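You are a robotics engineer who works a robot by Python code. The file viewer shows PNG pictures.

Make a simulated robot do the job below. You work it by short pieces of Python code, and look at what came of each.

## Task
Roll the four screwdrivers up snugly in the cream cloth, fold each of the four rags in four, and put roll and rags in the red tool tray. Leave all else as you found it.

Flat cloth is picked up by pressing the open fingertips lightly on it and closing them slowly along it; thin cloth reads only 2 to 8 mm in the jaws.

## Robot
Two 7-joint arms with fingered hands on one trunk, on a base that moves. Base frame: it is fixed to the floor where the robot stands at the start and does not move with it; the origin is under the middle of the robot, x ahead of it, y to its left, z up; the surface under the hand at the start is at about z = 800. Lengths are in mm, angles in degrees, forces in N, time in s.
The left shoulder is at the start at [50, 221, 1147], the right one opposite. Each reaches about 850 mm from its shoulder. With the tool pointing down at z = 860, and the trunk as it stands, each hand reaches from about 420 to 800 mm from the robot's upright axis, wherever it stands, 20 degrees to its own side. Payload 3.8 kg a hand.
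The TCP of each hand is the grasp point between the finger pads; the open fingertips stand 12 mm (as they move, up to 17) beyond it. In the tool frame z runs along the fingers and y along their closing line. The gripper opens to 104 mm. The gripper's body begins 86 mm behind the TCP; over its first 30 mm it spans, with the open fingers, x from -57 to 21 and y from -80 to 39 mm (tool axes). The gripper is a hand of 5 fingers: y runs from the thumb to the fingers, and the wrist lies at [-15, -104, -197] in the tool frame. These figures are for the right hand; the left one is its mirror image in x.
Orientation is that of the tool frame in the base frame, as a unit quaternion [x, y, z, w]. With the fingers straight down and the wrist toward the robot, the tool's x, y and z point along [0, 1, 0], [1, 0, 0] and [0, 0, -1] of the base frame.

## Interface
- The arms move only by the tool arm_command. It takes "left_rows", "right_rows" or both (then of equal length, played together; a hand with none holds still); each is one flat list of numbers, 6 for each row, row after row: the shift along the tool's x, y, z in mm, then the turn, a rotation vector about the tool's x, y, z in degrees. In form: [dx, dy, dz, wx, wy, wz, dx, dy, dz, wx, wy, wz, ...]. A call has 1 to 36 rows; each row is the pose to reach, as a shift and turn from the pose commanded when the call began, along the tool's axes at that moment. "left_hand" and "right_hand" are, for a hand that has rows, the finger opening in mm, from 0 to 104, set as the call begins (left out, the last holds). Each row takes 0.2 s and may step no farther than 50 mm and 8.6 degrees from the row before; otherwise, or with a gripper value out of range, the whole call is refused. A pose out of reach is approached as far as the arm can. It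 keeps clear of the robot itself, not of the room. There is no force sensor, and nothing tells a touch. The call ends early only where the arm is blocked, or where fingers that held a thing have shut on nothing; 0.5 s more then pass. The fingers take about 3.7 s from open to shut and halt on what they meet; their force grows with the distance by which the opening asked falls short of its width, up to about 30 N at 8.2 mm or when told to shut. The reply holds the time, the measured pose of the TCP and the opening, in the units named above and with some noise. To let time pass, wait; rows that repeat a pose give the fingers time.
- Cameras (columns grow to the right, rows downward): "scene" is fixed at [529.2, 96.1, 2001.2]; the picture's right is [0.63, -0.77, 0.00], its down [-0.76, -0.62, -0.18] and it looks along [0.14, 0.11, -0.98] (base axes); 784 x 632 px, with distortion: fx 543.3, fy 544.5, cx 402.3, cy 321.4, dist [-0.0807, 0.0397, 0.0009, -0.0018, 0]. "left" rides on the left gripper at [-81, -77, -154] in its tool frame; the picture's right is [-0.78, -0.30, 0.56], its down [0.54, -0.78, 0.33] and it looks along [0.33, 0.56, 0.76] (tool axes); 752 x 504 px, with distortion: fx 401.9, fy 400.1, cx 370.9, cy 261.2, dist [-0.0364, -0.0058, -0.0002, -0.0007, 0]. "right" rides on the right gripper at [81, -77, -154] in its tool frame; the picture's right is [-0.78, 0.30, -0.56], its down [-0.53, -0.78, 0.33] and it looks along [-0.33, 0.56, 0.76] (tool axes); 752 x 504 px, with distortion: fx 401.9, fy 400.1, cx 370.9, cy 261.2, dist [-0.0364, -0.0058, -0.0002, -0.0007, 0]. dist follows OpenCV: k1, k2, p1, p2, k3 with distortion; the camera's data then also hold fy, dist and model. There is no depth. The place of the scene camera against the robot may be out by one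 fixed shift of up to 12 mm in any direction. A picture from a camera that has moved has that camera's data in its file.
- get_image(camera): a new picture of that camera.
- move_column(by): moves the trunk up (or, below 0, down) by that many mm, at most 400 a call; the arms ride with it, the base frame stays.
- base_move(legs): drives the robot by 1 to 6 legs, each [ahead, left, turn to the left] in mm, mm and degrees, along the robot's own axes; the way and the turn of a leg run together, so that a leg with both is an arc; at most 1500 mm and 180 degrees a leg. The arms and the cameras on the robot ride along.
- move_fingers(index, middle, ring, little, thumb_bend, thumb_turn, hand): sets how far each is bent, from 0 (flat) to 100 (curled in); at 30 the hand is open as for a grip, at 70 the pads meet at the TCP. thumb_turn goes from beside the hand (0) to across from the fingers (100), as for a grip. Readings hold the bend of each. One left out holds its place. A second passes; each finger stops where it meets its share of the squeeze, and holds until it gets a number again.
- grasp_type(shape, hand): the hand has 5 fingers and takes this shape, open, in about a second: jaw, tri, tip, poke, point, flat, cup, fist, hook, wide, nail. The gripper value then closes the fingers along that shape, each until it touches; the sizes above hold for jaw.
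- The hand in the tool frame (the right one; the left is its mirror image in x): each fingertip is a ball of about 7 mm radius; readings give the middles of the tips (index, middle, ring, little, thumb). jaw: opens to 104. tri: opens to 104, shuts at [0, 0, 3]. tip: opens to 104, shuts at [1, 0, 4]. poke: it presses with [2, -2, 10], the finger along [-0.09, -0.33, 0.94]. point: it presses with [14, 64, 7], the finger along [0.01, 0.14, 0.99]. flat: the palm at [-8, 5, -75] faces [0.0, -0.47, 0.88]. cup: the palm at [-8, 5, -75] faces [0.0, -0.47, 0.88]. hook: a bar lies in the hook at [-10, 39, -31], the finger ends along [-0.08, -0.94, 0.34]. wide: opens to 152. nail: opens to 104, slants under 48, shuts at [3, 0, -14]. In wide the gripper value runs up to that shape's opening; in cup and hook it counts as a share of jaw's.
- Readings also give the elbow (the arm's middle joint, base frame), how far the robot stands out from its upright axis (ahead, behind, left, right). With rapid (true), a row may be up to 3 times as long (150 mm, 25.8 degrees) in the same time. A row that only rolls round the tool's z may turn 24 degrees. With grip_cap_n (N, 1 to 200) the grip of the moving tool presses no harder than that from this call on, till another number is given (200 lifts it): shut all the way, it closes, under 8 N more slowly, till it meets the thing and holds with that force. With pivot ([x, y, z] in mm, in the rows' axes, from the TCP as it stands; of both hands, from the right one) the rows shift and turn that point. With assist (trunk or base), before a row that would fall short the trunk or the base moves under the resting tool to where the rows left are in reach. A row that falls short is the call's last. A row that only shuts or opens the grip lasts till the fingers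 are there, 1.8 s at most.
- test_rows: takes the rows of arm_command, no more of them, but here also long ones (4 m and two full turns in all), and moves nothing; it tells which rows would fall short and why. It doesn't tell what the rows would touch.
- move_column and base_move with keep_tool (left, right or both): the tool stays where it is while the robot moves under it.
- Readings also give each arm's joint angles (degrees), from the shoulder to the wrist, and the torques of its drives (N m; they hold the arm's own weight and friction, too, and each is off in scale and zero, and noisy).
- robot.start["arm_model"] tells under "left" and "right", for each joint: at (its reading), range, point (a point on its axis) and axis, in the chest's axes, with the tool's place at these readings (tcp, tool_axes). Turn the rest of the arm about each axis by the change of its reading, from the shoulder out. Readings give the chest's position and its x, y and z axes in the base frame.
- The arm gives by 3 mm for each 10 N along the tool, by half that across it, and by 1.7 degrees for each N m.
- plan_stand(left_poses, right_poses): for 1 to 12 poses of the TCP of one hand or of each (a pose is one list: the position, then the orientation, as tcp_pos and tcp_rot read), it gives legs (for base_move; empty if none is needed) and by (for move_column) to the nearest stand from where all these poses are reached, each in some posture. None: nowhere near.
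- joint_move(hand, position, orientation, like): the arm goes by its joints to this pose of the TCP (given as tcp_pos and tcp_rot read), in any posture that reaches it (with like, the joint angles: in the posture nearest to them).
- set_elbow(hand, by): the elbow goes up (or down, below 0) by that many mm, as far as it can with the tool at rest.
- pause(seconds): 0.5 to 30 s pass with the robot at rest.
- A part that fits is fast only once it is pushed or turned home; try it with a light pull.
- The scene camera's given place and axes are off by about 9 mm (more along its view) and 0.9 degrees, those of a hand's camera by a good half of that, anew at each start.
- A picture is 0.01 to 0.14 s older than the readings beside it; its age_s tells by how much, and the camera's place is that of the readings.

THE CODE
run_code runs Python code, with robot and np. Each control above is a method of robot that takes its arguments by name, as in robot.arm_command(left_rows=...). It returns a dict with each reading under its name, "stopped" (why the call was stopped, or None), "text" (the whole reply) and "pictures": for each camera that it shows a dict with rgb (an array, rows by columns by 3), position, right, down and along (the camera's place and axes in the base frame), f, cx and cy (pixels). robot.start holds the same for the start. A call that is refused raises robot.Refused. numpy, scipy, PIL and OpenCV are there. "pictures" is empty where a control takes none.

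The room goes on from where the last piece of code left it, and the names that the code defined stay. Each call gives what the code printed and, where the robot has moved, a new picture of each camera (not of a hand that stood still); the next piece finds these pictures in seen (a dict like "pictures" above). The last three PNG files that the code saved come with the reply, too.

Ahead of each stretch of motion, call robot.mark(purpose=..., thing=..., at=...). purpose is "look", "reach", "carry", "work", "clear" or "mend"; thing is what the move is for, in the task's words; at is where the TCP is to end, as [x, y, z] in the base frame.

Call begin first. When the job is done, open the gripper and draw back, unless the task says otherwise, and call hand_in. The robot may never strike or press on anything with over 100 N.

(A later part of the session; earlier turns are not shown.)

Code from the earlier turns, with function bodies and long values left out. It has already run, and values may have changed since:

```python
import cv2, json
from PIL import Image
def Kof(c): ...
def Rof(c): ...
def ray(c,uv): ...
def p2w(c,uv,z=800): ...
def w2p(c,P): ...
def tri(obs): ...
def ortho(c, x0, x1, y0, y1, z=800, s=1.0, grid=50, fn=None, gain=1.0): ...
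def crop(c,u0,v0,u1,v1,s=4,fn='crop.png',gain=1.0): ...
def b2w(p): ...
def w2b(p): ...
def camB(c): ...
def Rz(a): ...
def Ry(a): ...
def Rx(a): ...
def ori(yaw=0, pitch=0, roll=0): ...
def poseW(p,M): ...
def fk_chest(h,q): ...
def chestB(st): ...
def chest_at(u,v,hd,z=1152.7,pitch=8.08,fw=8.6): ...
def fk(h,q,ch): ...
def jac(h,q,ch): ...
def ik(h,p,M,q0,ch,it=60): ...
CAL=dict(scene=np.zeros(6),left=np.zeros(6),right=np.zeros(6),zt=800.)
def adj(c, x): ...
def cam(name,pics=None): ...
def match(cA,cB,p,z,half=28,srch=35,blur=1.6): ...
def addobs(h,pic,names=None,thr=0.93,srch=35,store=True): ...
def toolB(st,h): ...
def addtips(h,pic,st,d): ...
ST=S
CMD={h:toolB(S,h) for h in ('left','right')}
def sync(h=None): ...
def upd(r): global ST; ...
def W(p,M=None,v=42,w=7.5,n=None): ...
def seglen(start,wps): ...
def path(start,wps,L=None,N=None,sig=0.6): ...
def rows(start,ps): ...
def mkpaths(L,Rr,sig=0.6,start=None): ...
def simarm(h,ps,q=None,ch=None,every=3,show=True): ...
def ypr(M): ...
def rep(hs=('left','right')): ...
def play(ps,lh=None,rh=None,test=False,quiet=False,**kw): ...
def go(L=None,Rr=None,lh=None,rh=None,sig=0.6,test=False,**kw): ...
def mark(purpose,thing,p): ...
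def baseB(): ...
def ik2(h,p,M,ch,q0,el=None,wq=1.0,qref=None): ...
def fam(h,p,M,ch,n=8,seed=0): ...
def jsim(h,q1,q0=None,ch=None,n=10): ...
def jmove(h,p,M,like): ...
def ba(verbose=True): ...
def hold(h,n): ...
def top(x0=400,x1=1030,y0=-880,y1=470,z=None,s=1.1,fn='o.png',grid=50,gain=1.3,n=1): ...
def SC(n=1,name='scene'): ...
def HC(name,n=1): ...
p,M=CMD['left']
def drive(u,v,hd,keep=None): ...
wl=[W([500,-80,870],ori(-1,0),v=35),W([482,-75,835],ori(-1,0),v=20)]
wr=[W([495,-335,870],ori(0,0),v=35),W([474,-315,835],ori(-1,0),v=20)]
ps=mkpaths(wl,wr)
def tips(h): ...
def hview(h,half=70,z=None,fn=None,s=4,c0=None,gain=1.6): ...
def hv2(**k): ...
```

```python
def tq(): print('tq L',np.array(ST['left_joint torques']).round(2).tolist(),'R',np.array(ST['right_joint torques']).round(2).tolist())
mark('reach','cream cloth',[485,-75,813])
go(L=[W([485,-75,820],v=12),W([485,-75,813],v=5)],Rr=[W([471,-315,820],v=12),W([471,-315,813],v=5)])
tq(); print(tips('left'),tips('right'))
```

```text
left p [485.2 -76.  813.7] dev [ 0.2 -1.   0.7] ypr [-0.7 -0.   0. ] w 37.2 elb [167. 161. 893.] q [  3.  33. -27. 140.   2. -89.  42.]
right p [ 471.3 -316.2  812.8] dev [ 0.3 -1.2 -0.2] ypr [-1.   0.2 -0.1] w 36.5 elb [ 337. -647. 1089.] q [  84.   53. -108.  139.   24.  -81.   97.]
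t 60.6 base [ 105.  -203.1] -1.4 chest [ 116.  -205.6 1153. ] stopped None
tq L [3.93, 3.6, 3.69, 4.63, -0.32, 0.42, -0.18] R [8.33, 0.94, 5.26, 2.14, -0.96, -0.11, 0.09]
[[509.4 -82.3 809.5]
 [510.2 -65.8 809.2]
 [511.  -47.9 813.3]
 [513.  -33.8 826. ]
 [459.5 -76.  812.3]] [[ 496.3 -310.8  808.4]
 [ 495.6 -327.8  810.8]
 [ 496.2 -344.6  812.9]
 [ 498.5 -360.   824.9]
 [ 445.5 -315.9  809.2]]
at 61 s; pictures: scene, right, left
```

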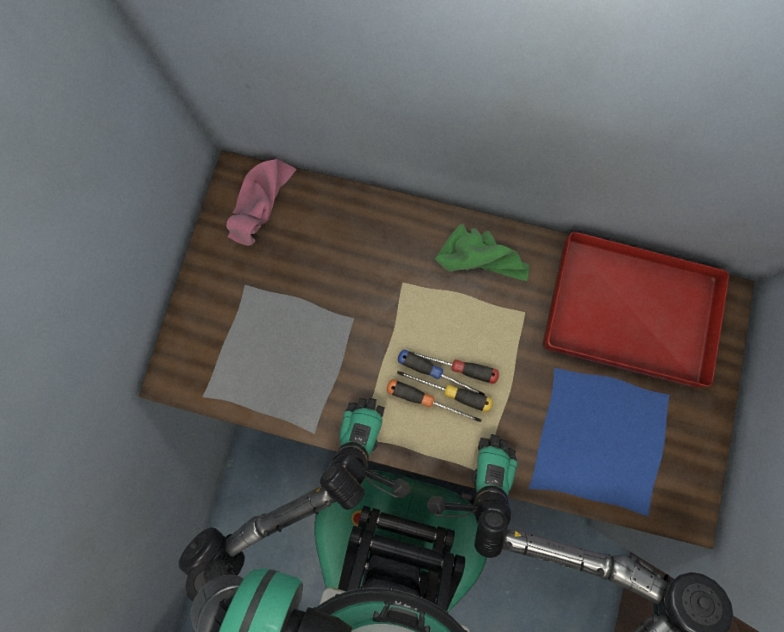

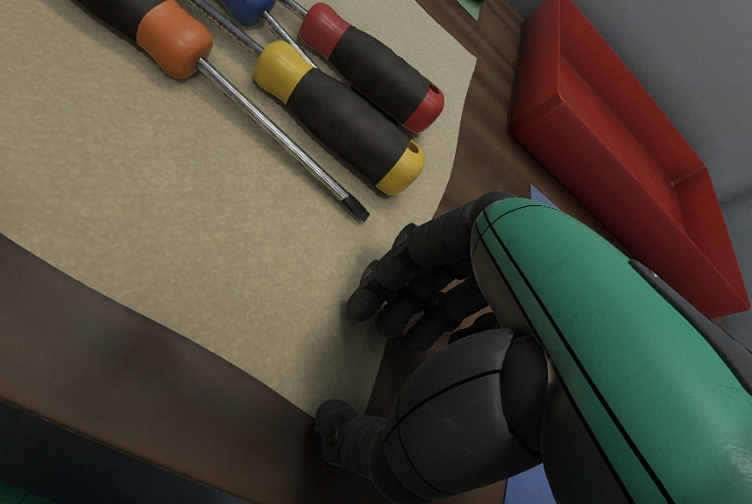

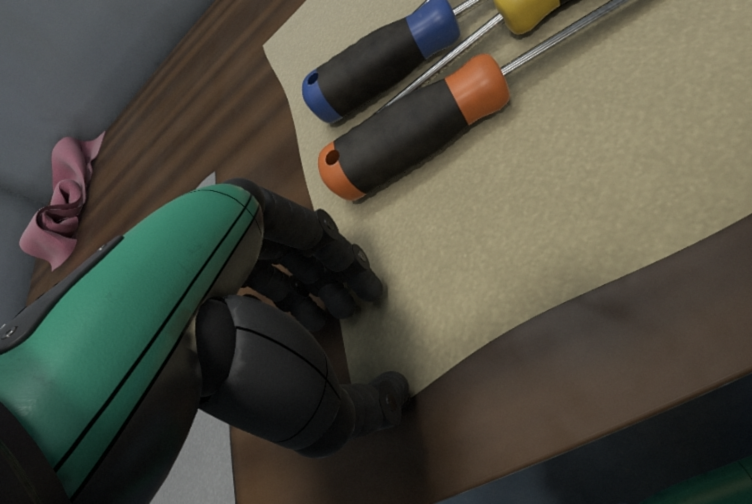

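```python
def snap(): return {h:np.array(ST[h+'_joint torques']) for h in ('left','right')}
def force(h,t0):
    q=np.array(ST[h+'_joint angles']); p,M,pts,J=jac(h,q,chestB(ST)); Jv=J[:3]*0.2
    d=np.array(ST[h+'_joint torques'])-t0[h]; w=1/np.array([.5,.5,.25,.25,.06,.06,.06])
    A=-(Jv.T*w[:,None]); F=np.linalg.solve(A.T@A+np.diag([.05,.05,0.]),A.T@(d*w))
    return F
T0=snap()
go(L=[W([485,-75,810],v=4)],Rr=[W([471,-315,810],v=4)],sig=0)
tq(); print(force('left',T0),force('right',T0)); print(tips('left'),tips('right'))
```

```text
left p [485.6 -76.2 813.7] dev [ 0.6 -1.2  3.7] ypr [-0.7  0.3 -0.1] w 37.0 elb [167. 161. 893.] q [  2.  33. -27. 140.   2. -88.  42.]
right p [ 471.3 -316.2  810.4] dev [ 0.3 -1.2  0.4] ypr [-1.   0.3 -0.1] w 36.5 elb [ 338. -645. 1092.] q [  85.   52. -109.  139.   24.  -81.   98.]
t 61.3 base [ 105.  -203.1] -1.4 chest [ 115.7 -205.6 1152.8] stopped None
tq L [1.82, 4.15, 2.66, 2.89, -0.01, -0.04, -0.19] R [8.53, 0.11, 5.52, 2.51, -0.85, -0.19, 0.07]
[ 0.2 -0.   5.1] [ 1.2  0.5 -1.6]
[[509.2 -82.4 809.8]
 [510.6 -66.  809.3]
 [511.3 -48.1 813.4]
 [513.3 -33.9 826.1]
 [459.9 -76.2 812.2]] [[ 495.8 -311.1  806.7]
 [ 495.6 -327.8  808.4]
 [ 496.2 -344.6  810.5]
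 [ 498.4 -360.   822.5]
 [ 445.5 -315.8  806.8]]
at 61 s; pictures: scene
```

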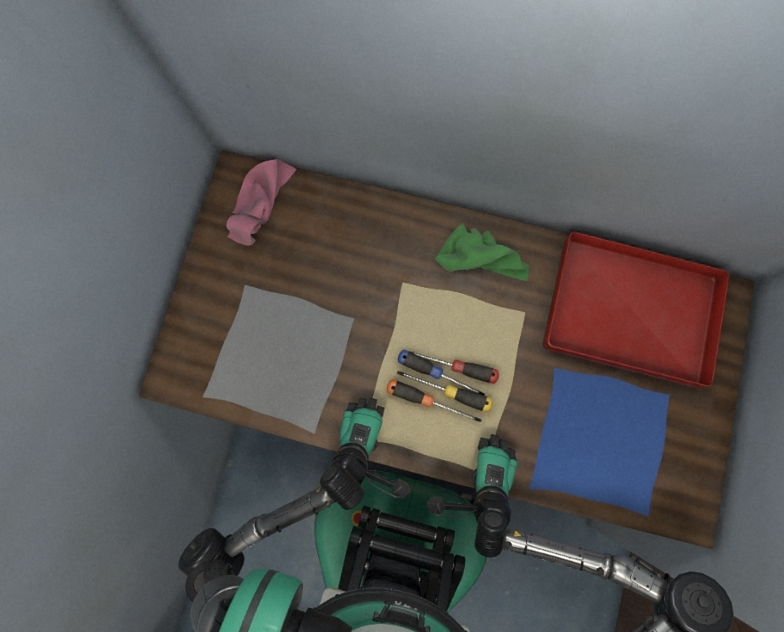

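```python
go(Rr=[W([471,-315,806],v=4)],sig=0)
tq(); print(force('left',T0),force('right',T0))
```

```text
right p [ 471.3 -316.3  807.9] dev [ 0.3 -1.3  1.9] ypr [-1.   0.3  0. ] w 36.8 elb [ 338. -646. 1091.] q [  84.   52. -109.  139.   24.  -80.   98.]
t 62.0 base [ 105.  -203.1] -1.4 chest [ 115.4 -205.6 1152.8] stopped None
tq L [1.26, 3.67, 1.84, 2.79, 0.19, -0.23, -0.2] R [7.62, 0.17, 4.27, 1.82, -0.38, -0.14, 0.02]
[1.3 0.2 5.7] [1.2 0.3 2.8]
at 62 s; pictures: scene, left
```

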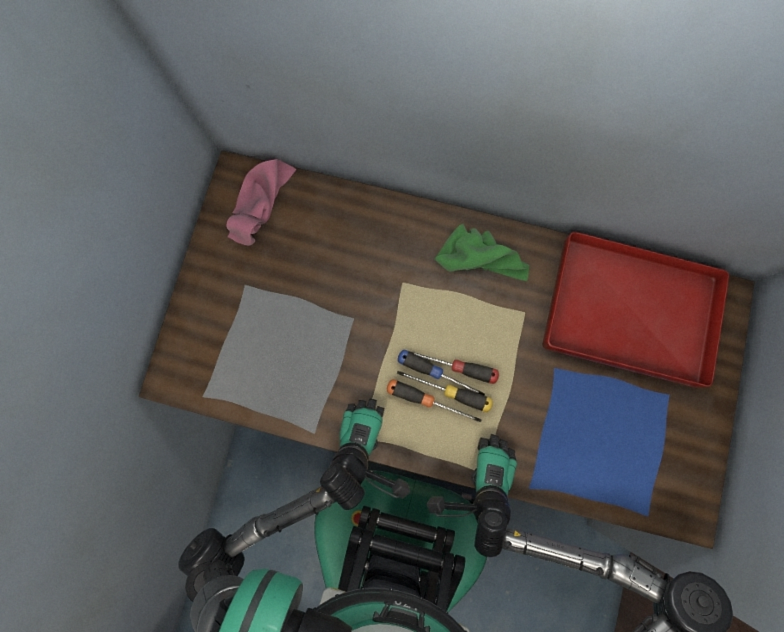

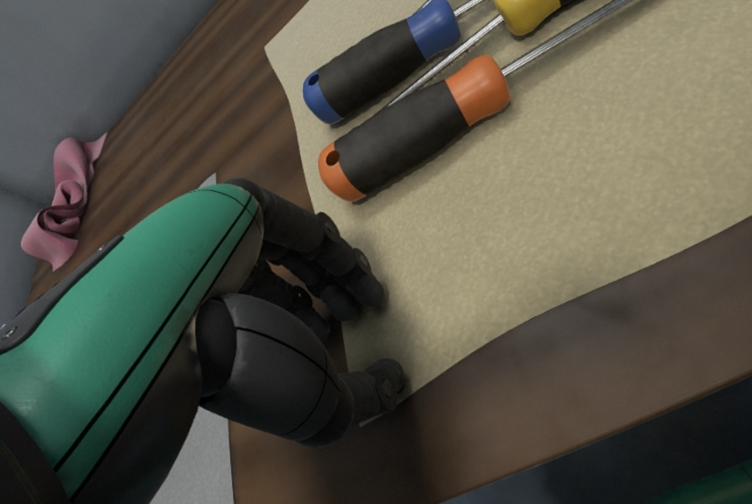

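```python
rep(); print(ST['left_fingertips'],ST['left_bend'],ST['right_fingertips'],ST['right_bend']); hv2(half=50,s=6)
```

```text
left p [485.7 -76.2 813.4] dev [ 0.7 -1.2  3.4] ypr [-0.7  0.4 -0. ] w 29.8 elb [166. 160. 893.] q [  2.  33. -27. 140.   2. -88.  42.]
right p [ 471.3 -316.3  807.9] dev [ 0.3 -1.3  1.9] ypr [-1.   0.3  0. ] w 36.8 elb [ 338. -646. 1091.] q [  84.   52. -109.  139.   24.  -80.   98.]
t 62.0 base [ 105.  -203.1] -1.4 chest [ 115.4 -205.6 1152.8] stopped None
[[-6.4, 22.5, 3.9], [11.1, 22.7, 4.8], [28.1, 18.1, -0.4], [43.1, 20.5, -11.6], [0.0, -20.4, 3.5]] [59.0, 58.0, 62.0, 62.0, 60.0, 100.0] [[5.5, 24.4, 3.8], [-11.2, 24.4, 2.1], [-28.0, 25.3, 0.1], [-43.4, 27.9, -11.9], [-0.1, -25.9, 3.5]] [57.0, 56.0, 56.0, 56.0, 55.0, 100.0]
at 62 s; pictures: hv.png
```

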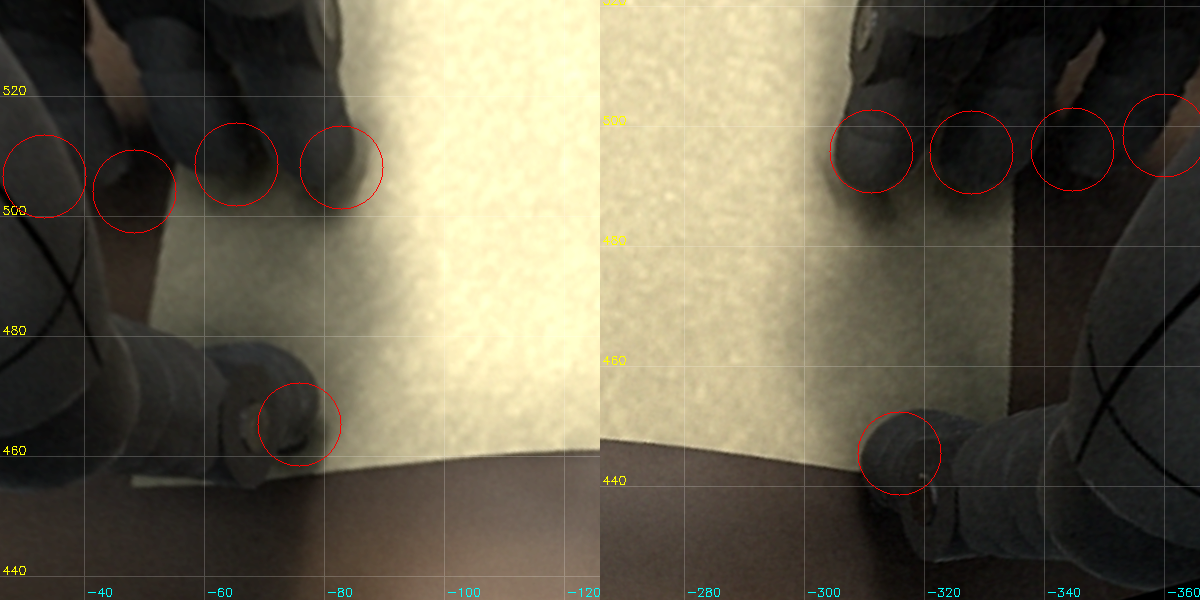

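```python
go(L=[W([485,-75,810.3],ori(-1,3),n=1),W([485,-75,810.3],n=8)],Rr=[W([471,-315,805],ori(-1,3),n=1),W([471,-315,805],n=8)],sig=0,lh=0,rh=0,grip_cap_n=20)
tq(); print(force('left',T0),force('right',T0)); print(ST['left_fingertips'],ST['right_fingertips'])
```

```text
left p [484.3 -77.  813.2] dev [-0.7 -2.   2.9] ypr [-1.3  3.4 -0.1] w 0.0 elb [156. 167. 897.] q [  0.  34. -28. 141.  -1. -85.  43.]
right p [ 468.7 -314.7  809.7] dev [-2.3  0.3  4.7] ypr [-0.9  2.6  0.4] w 0.0 elb [ 337. -647. 1088.] q [  84.   52. -110.  140.   20.  -81.  100.]
t 64.3 base [ 105.  -203.1] -1.4 chest [ 114.7 -205.3 1152.5] stopped None
tq L [3.0, 3.82, 2.94, 2.68, -0.38, -0.08, -0.23] R [7.07, 1.89, 2.94, -0.42, -0.43, -0.53, -0.05]
[-0.9 -1.2  4.6] [-2.6  1.7  8.6]
[[-7.4, 5.7, 5.2], [10.0, -0.7, 4.1], [27.8, -1.6, -0.1], [43.2, 0.4, -11.6], [-0.1, 0.3, 2.8]] [[6.3, 1.6, 2.6], [-10.7, 0.3, 4.2], [-28.3, -0.1, -0.1], [-43.0, 1.6, -11.6], [-0.8, -10.2, 4.0]]
at 64 s; pictures: scene, right, left
```

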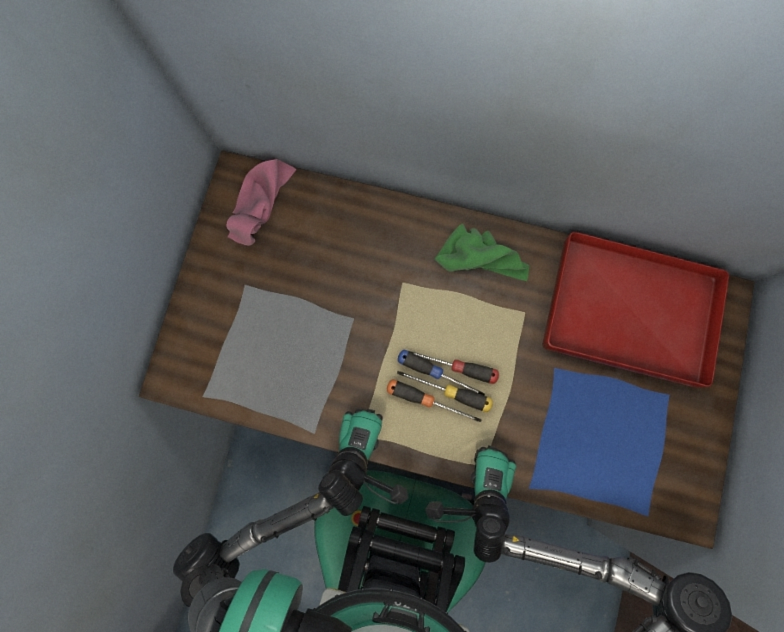

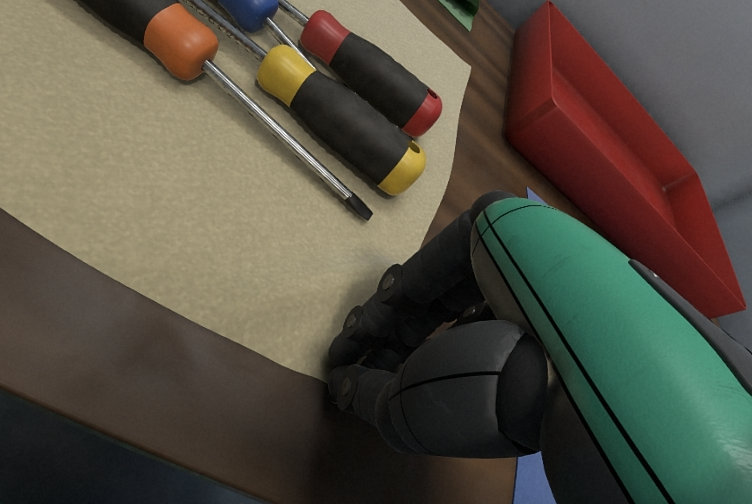

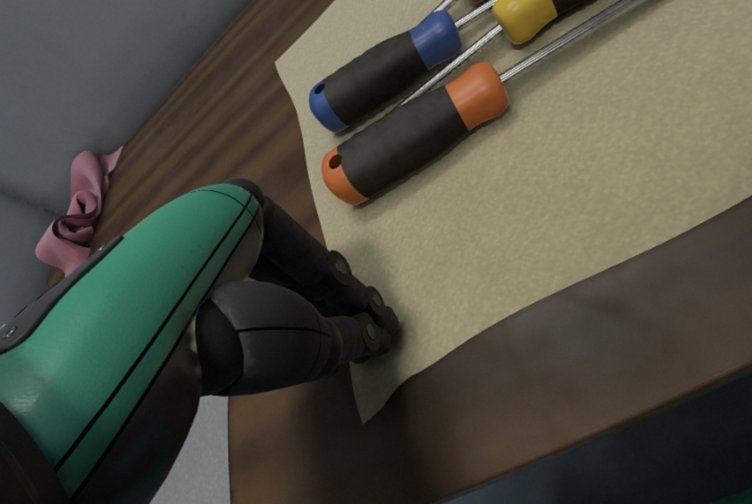

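```python
def zoom2(box=(240,240,460,450),s=3.5,gain=2.0,n=3):
    a=SC(n,'left')['rgb'];b=SC(n,'right')['rgb'];u0,v0,u1,v1=box
    im=np.hstack([a[v0:v1,752-u1-8:752-u0-8],b[v0:v1,u0:u1]])
    im=cv2.resize(im,None,fx=s,fy=s,interpolation=cv2.INTER_CUBIC)
    im=(255*np.clip(im/255.*gain,0,1)**0.75).astype(np.uint8)
    Image.fromarray(im).save('z.png')
zoom2(gain=1.5); top(420,850,-400,0,z=805,s=2,grid=25); print(ST['left_bend'],ST['right_bend'])
```

```text
[67.0, 72.0, 72.0, 72.0, 70.0, 100.0] [71.0, 72.0, 72.0, 72.0, 70.0, 100.0]
at 65 s; pictures: z.png, o.png
```

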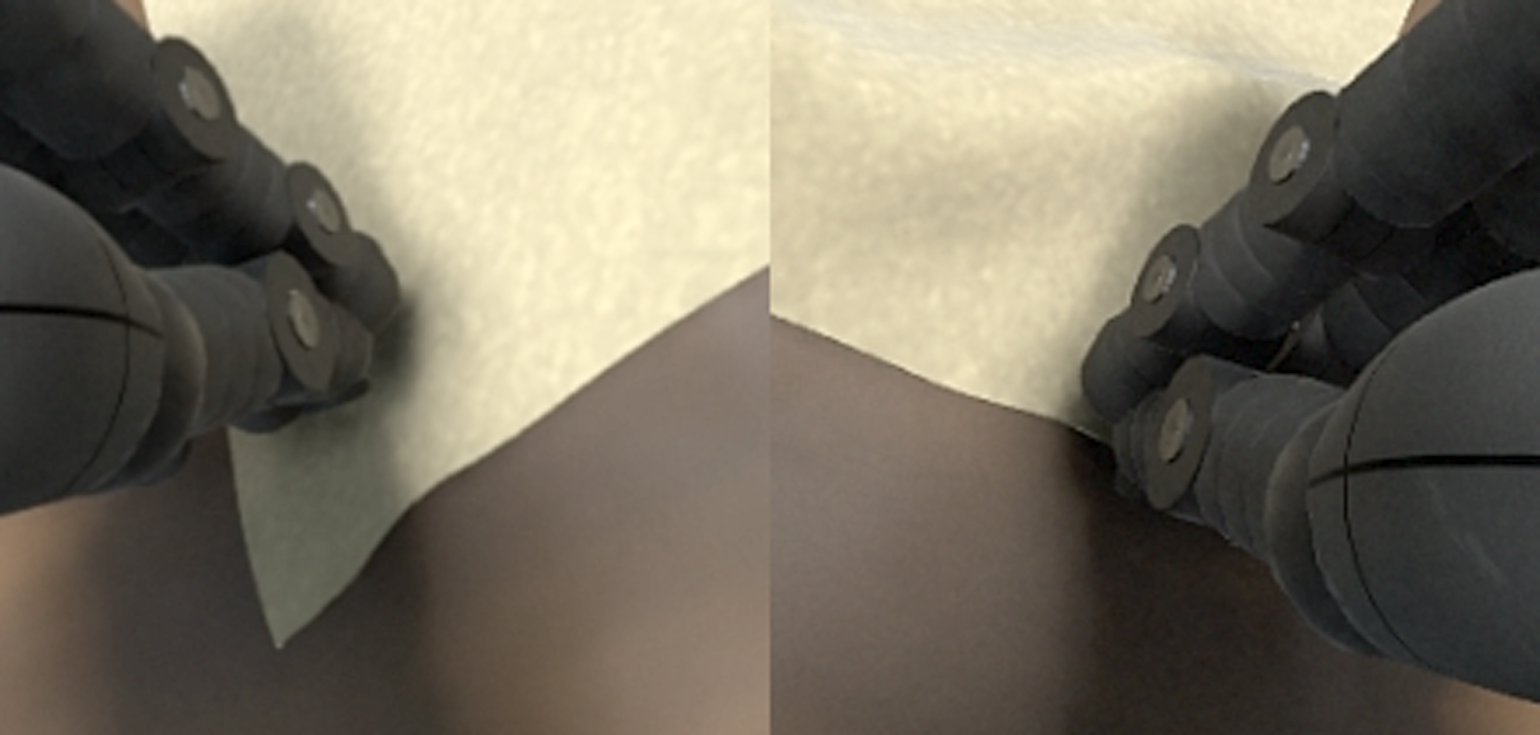

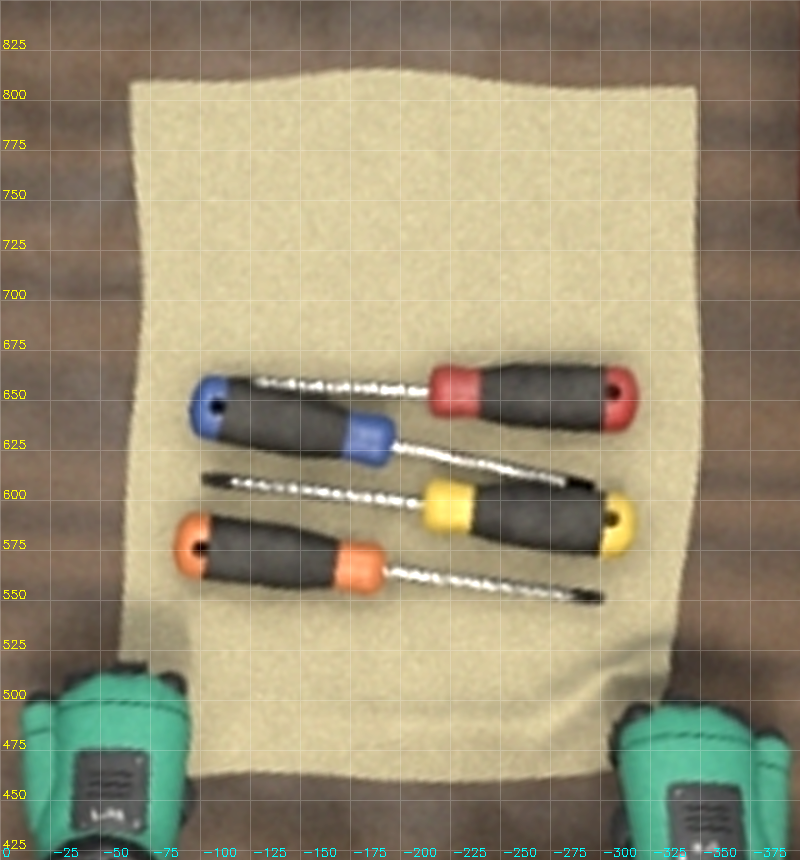

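```python
go(L=[W([485,-75,826],v=8)],Rr=[W([471,-315,822],v=8)],sig=0)
tq(); print(ST['left_fingertips'],ST['right_fingertips']); zoom2(gain=1.5,box=(220,260,460,480))
```

```text
left p [484.8 -76.  825.6] dev [-0.2 -1.  -0.4] ypr [-1.2  3.2  0.1] w 0.0 elb [161. 166. 896.] q [  1.  34. -27. 143.   0. -87.  42.]
right p [ 471.  -315.9  821.9] dev [ 0.  -0.9 -0.1] ypr [-1.   3.1  0.2] w 0.0 elb [ 334. -649. 1092.] q [  84.   53. -109.  141.   21.  -82.   99.]
t 66.2 base [ 105.  -203.1] -1.4 chest [ 116.6 -205.4 1152.8] stopped None
tq L [5.02, 2.31, 4.23, 5.11, -0.38, 0.53, -0.19] R [8.26, 0.32, 5.18, 2.22, -0.94, -0.17, 0.07]
[[-7.0, 6.1, 5.7], [11.0, 2.2, 3.2], [27.1, 2.6, -0.3], [42.7, 5.0, -12.4], [-0.6, -4.5, 3.2]] [[6.4, 4.5, 4.0], [-10.4, 1.5, 3.6], [-27.5, 3.4, 0.0], [-42.6, 4.2, -12.4], [-0.6, -4.7, 2.7]]
at 66 s; pictures: scene, right, left, z.png
```

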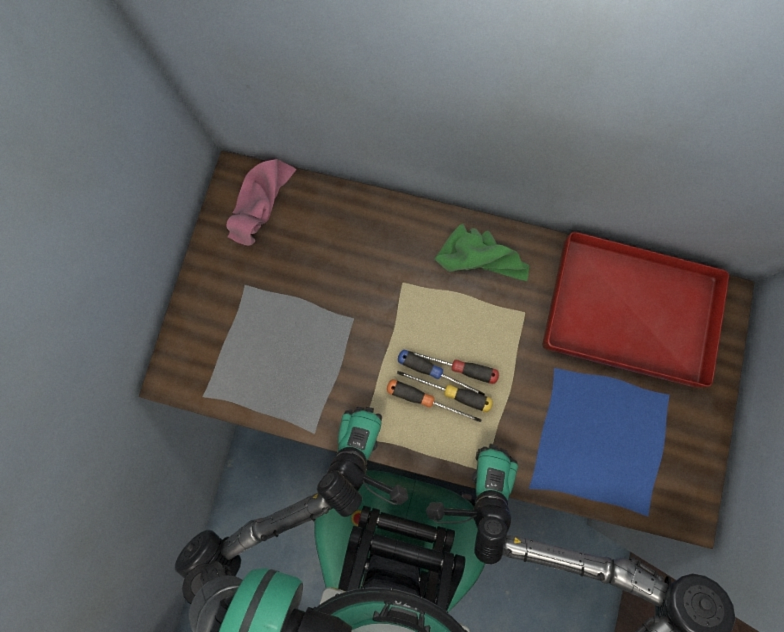

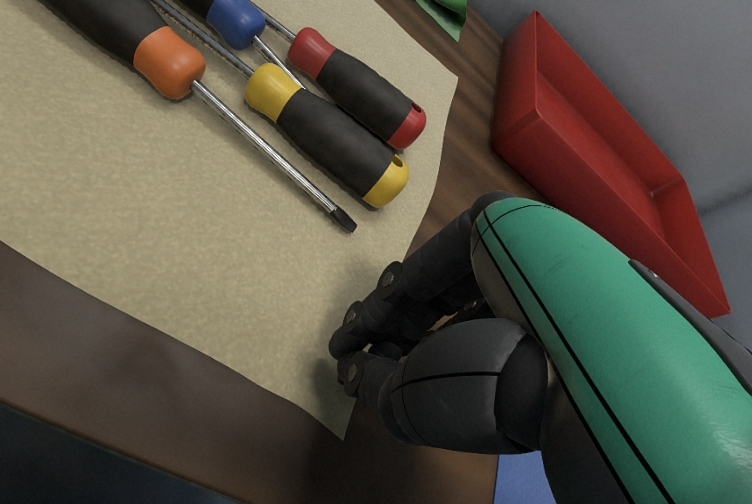

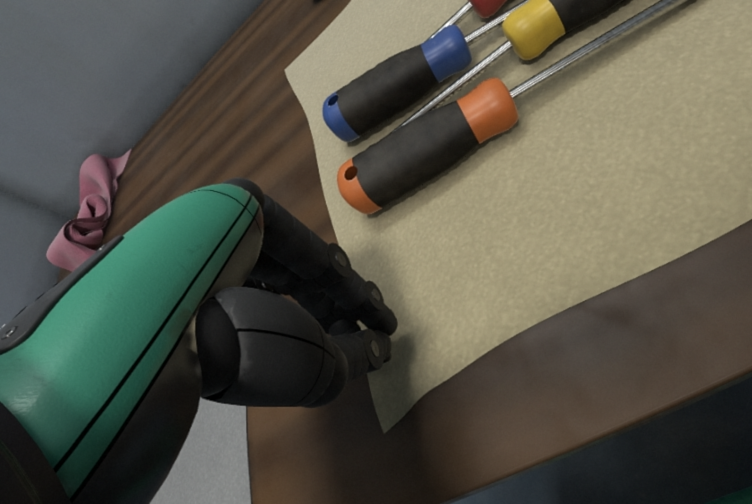

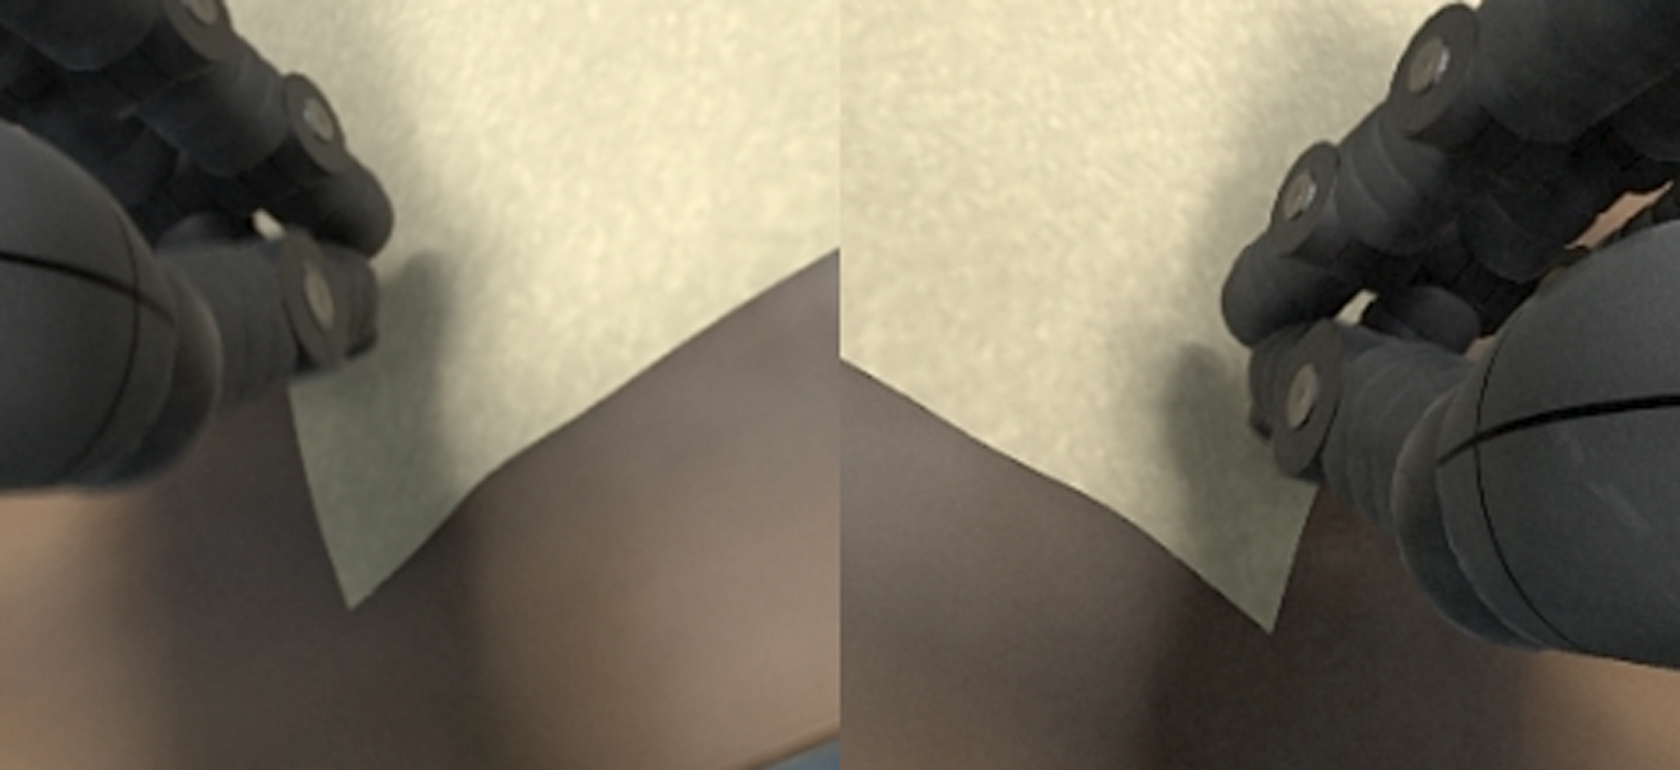

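```python
hv2(half=70,s=5); top(420,680,-400,0,z=801,s=3,grid=25,n=3)
```

```text
at 67 s; pictures: hv.png, o.png
```

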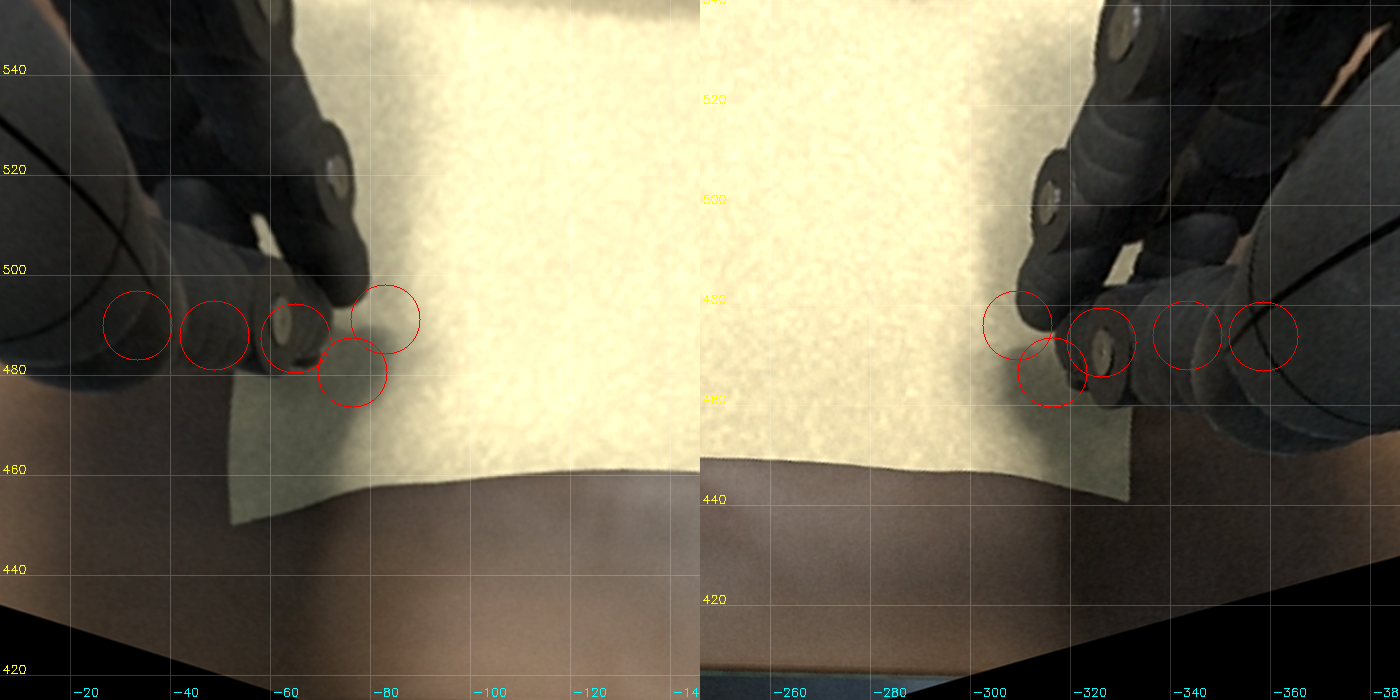

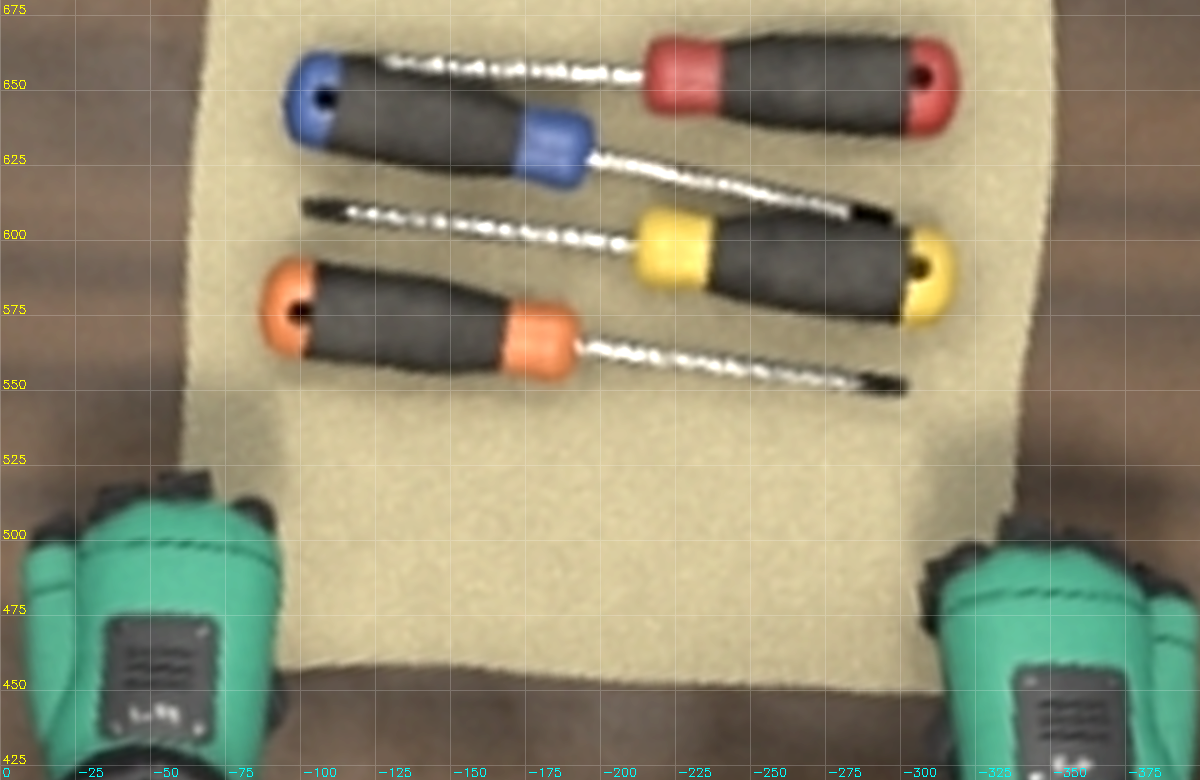

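```python
mark('mend','cream cloth',[500,-73,810])
go(L=[W([500,-73,823],ori(-1,1.5),n=9),W([500,-73,815],n=1.5),W([500,-73,809.5],n=1.5)],Rr=[W([490,-314,819],ori(-1,0.8),n=9),W([490,-314,811],n=1.5),W([490,-314,805.5],n=1.5)],lh=62,rh=62,sig=0.2)
tq(); print(force('left',T0),force('right',T0)); print(ST['left_fingertips'],ST['right_fingertips'])
```

```text
left p [500.1 -74.9 813.7] dev [ 0.1 -1.9  4.2] ypr [-0.7  1.4  0.1] w 62.2 elb [174. 161. 893.] q [  4.  33. -27. 138.   2. -87.  42.]
right p [ 490.1 -314.5  808.3] dev [ 0.1 -0.5  2.8] ypr [-1.   0.7  0.2] w 61.0 elb [ 342. -643. 1092.] q [  85.   51. -108.  136.   25.  -78.   97.]
t 69.6 base [ 105.  -203.1] -1.4 chest [ 115.1 -205.6 1153. ] stopped None
tq L [2.14, 3.47, 2.41, 2.2, 0.05, -0.26, -0.29] R [7.98, 0.32, 3.78, 1.43, -0.32, -0.14, -0.04]
[ 0.2 -0.4  6.5] [0.6 0.3 4.3]
[[-5.8, 38.1, 4.5], [11.4, 38.0, 3.5], [27.4, 38.5, 1.2], [43.5, 41.4, -12.2], [0.1, -38.3, 2.2]] [[6.1, 37.3, 4.3], [-11.0, 38.2, 4.3], [-27.8, 38.5, 0.4], [-42.6, 40.8, -12.4], [-1.1, -39.5, 2.9]]
at 70 s; pictures: scene, right, left
```

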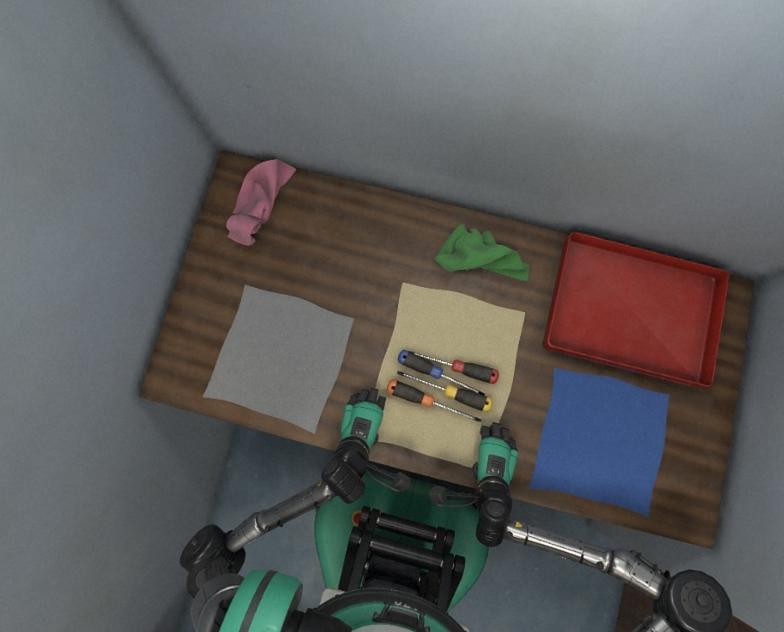

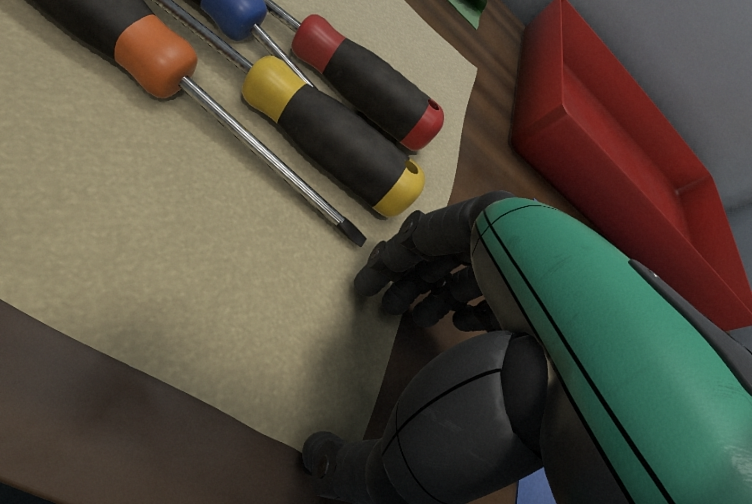

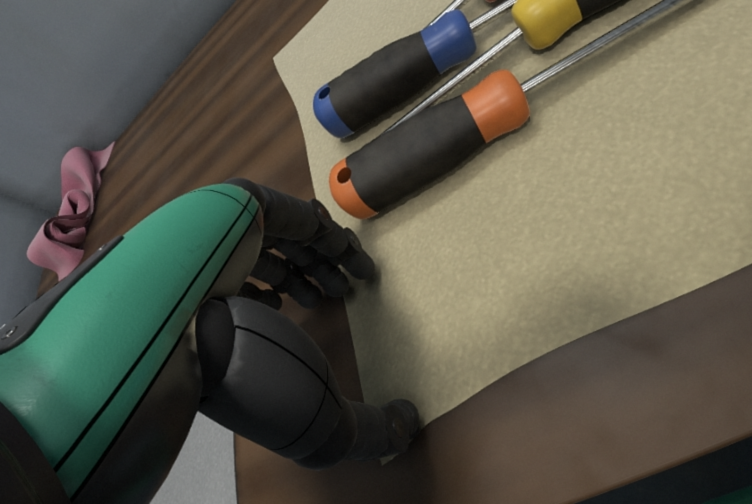

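```python
go(L=[W([514,-73,809.5],ori(-1,3),n=6)],Rr=[W([504,-314,805.5],ori(-1,1.5),n=6)],lh=30,rh=30,sig=0)
tq(); print(force('left',T0),force('right',T0)); print(ST['left_fingertips'],ST['right_fingertips']); zoom2(gain=1.5,box=(220,240,460,470))
```

```text
left p [514.3 -73.9 811.6] dev [ 0.3 -0.9  2.1] ypr [-0.9  3.   0.2] w 15.0 elb [178. 159. 893.] q [  5.  32. -27. 136.   2. -85.  42.]
right p [ 504.  -314.8  806.3] dev [ 0.  -0.8  0.8] ypr [-1.   1.6  0.1] w 16.8 elb [ 344. -641. 1091.] q [  85.   51. -108.  133.   24.  -77.   96.]
t 71.3 base [ 105.1 -203.2] -1.4 chest [ 116.1 -205.6 1152.8] stopped None
tq L [3.6, 3.95, 3.23, 3.55, -0.11, -0.09, -0.22] R [8.46, 0.55, 4.7, 2.15, -0.22, -0.15, -0.01]
[ 1.1 -0.7  2.4] [2.6 0.6 1.1]
[[-5.5, 5.9, 2.3], [10.8, 9.3, 1.7], [26.9, 6.8, 1.5], [42.9, 9.4, -12.3], [-1.1, -9.9, 0.3]] [[5.7, 8.9, 2.1], [-11.6, 11.9, 2.6], [-27.8, 9.1, -0.5], [-43.3, 10.8, -12.4], [1.4, -11.0, 1.1]]
at 71 s; pictures: scene, right, left, z.png
```

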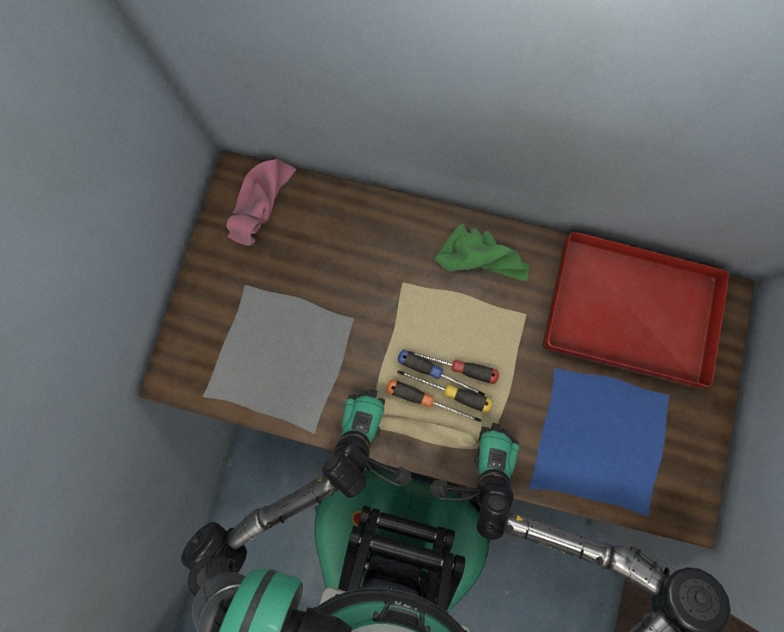

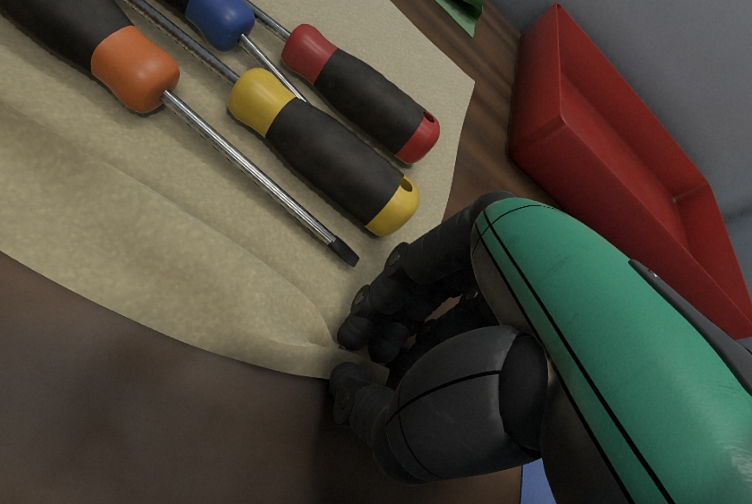

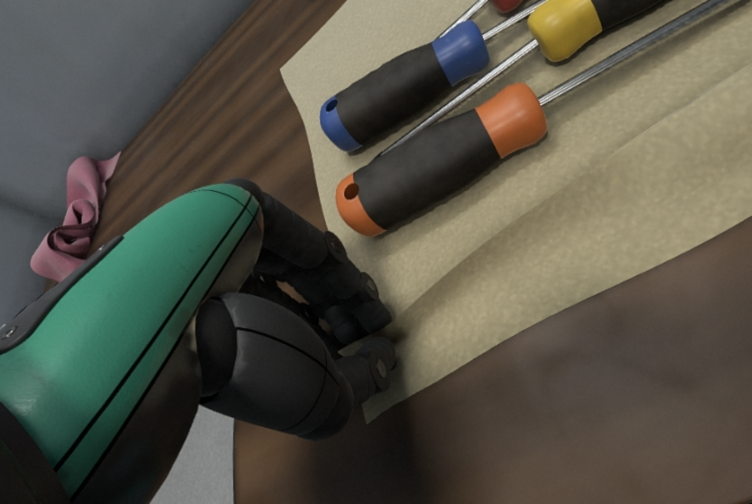

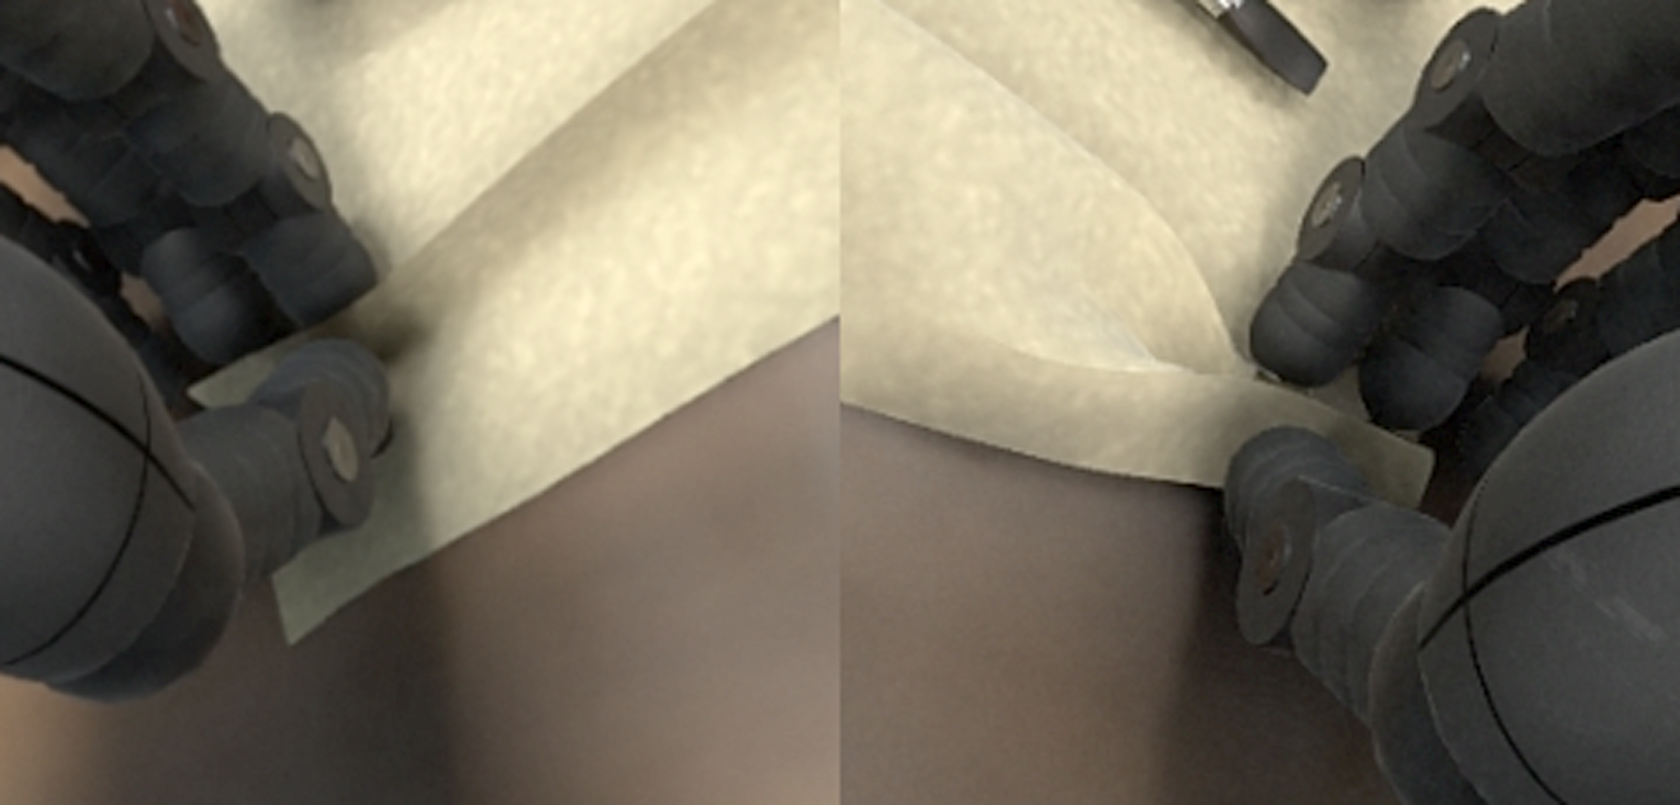

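```python
go(L=[W([516,-73,809],ori(-1,3),n=4)],Rr=[W([506,-314,804.5],ori(-1,1.5),n=4)],lh=0,rh=0,sig=0,grip_cap_n=25)
tq(); print(force('left',T0),force('right',T0)); print(ST['left_fingertips'],ST['right_fingertips']); zoom2(gain=1.5,box=(220,240,460,470))
```

```text
left p [515.8 -74.1 813.4] dev [-0.2 -1.1  4.4] ypr [-0.7  3.3 -0.1] w 0.0 elb [180. 159. 892.] q [  6.  32. -27. 136.   2. -85.  41.]
right p [ 505.9 -313.4  808.2] dev [-0.1  0.6  3.7] ypr [-0.9  1.8  0.2] w 1.0 elb [ 344. -640. 1091.] q [  85.   51. -107.  133.   24.  -77.   96.]
t 72.8 base [ 105.  -203.1] -1.4 chest [ 114.8 -205.  1152.9] stopped None
tq L [2.52, 3.91, 2.18, 1.76, -0.04, -0.62, -0.3] R [7.49, 1.21, 2.83, 0.82, 0.14, -0.71, -0.06]
[ 0.9 -1.6  6.9] [1.9 2.9 5.4]
[[-5.6, 2.4, 3.6], [10.3, -0.1, 2.8], [26.8, -0.9, -0.1], [42.9, 2.2, -12.0], [0.1, -8.5, 1.5]] [[6.1, 7.0, 3.8], [-11.6, 6.5, 4.6], [-28.0, -0.2, -0.3], [-42.7, 2.5, -11.5], [0.2, -4.4, -0.6]]
at 73 s; pictures: scene, right, left, z.png
```

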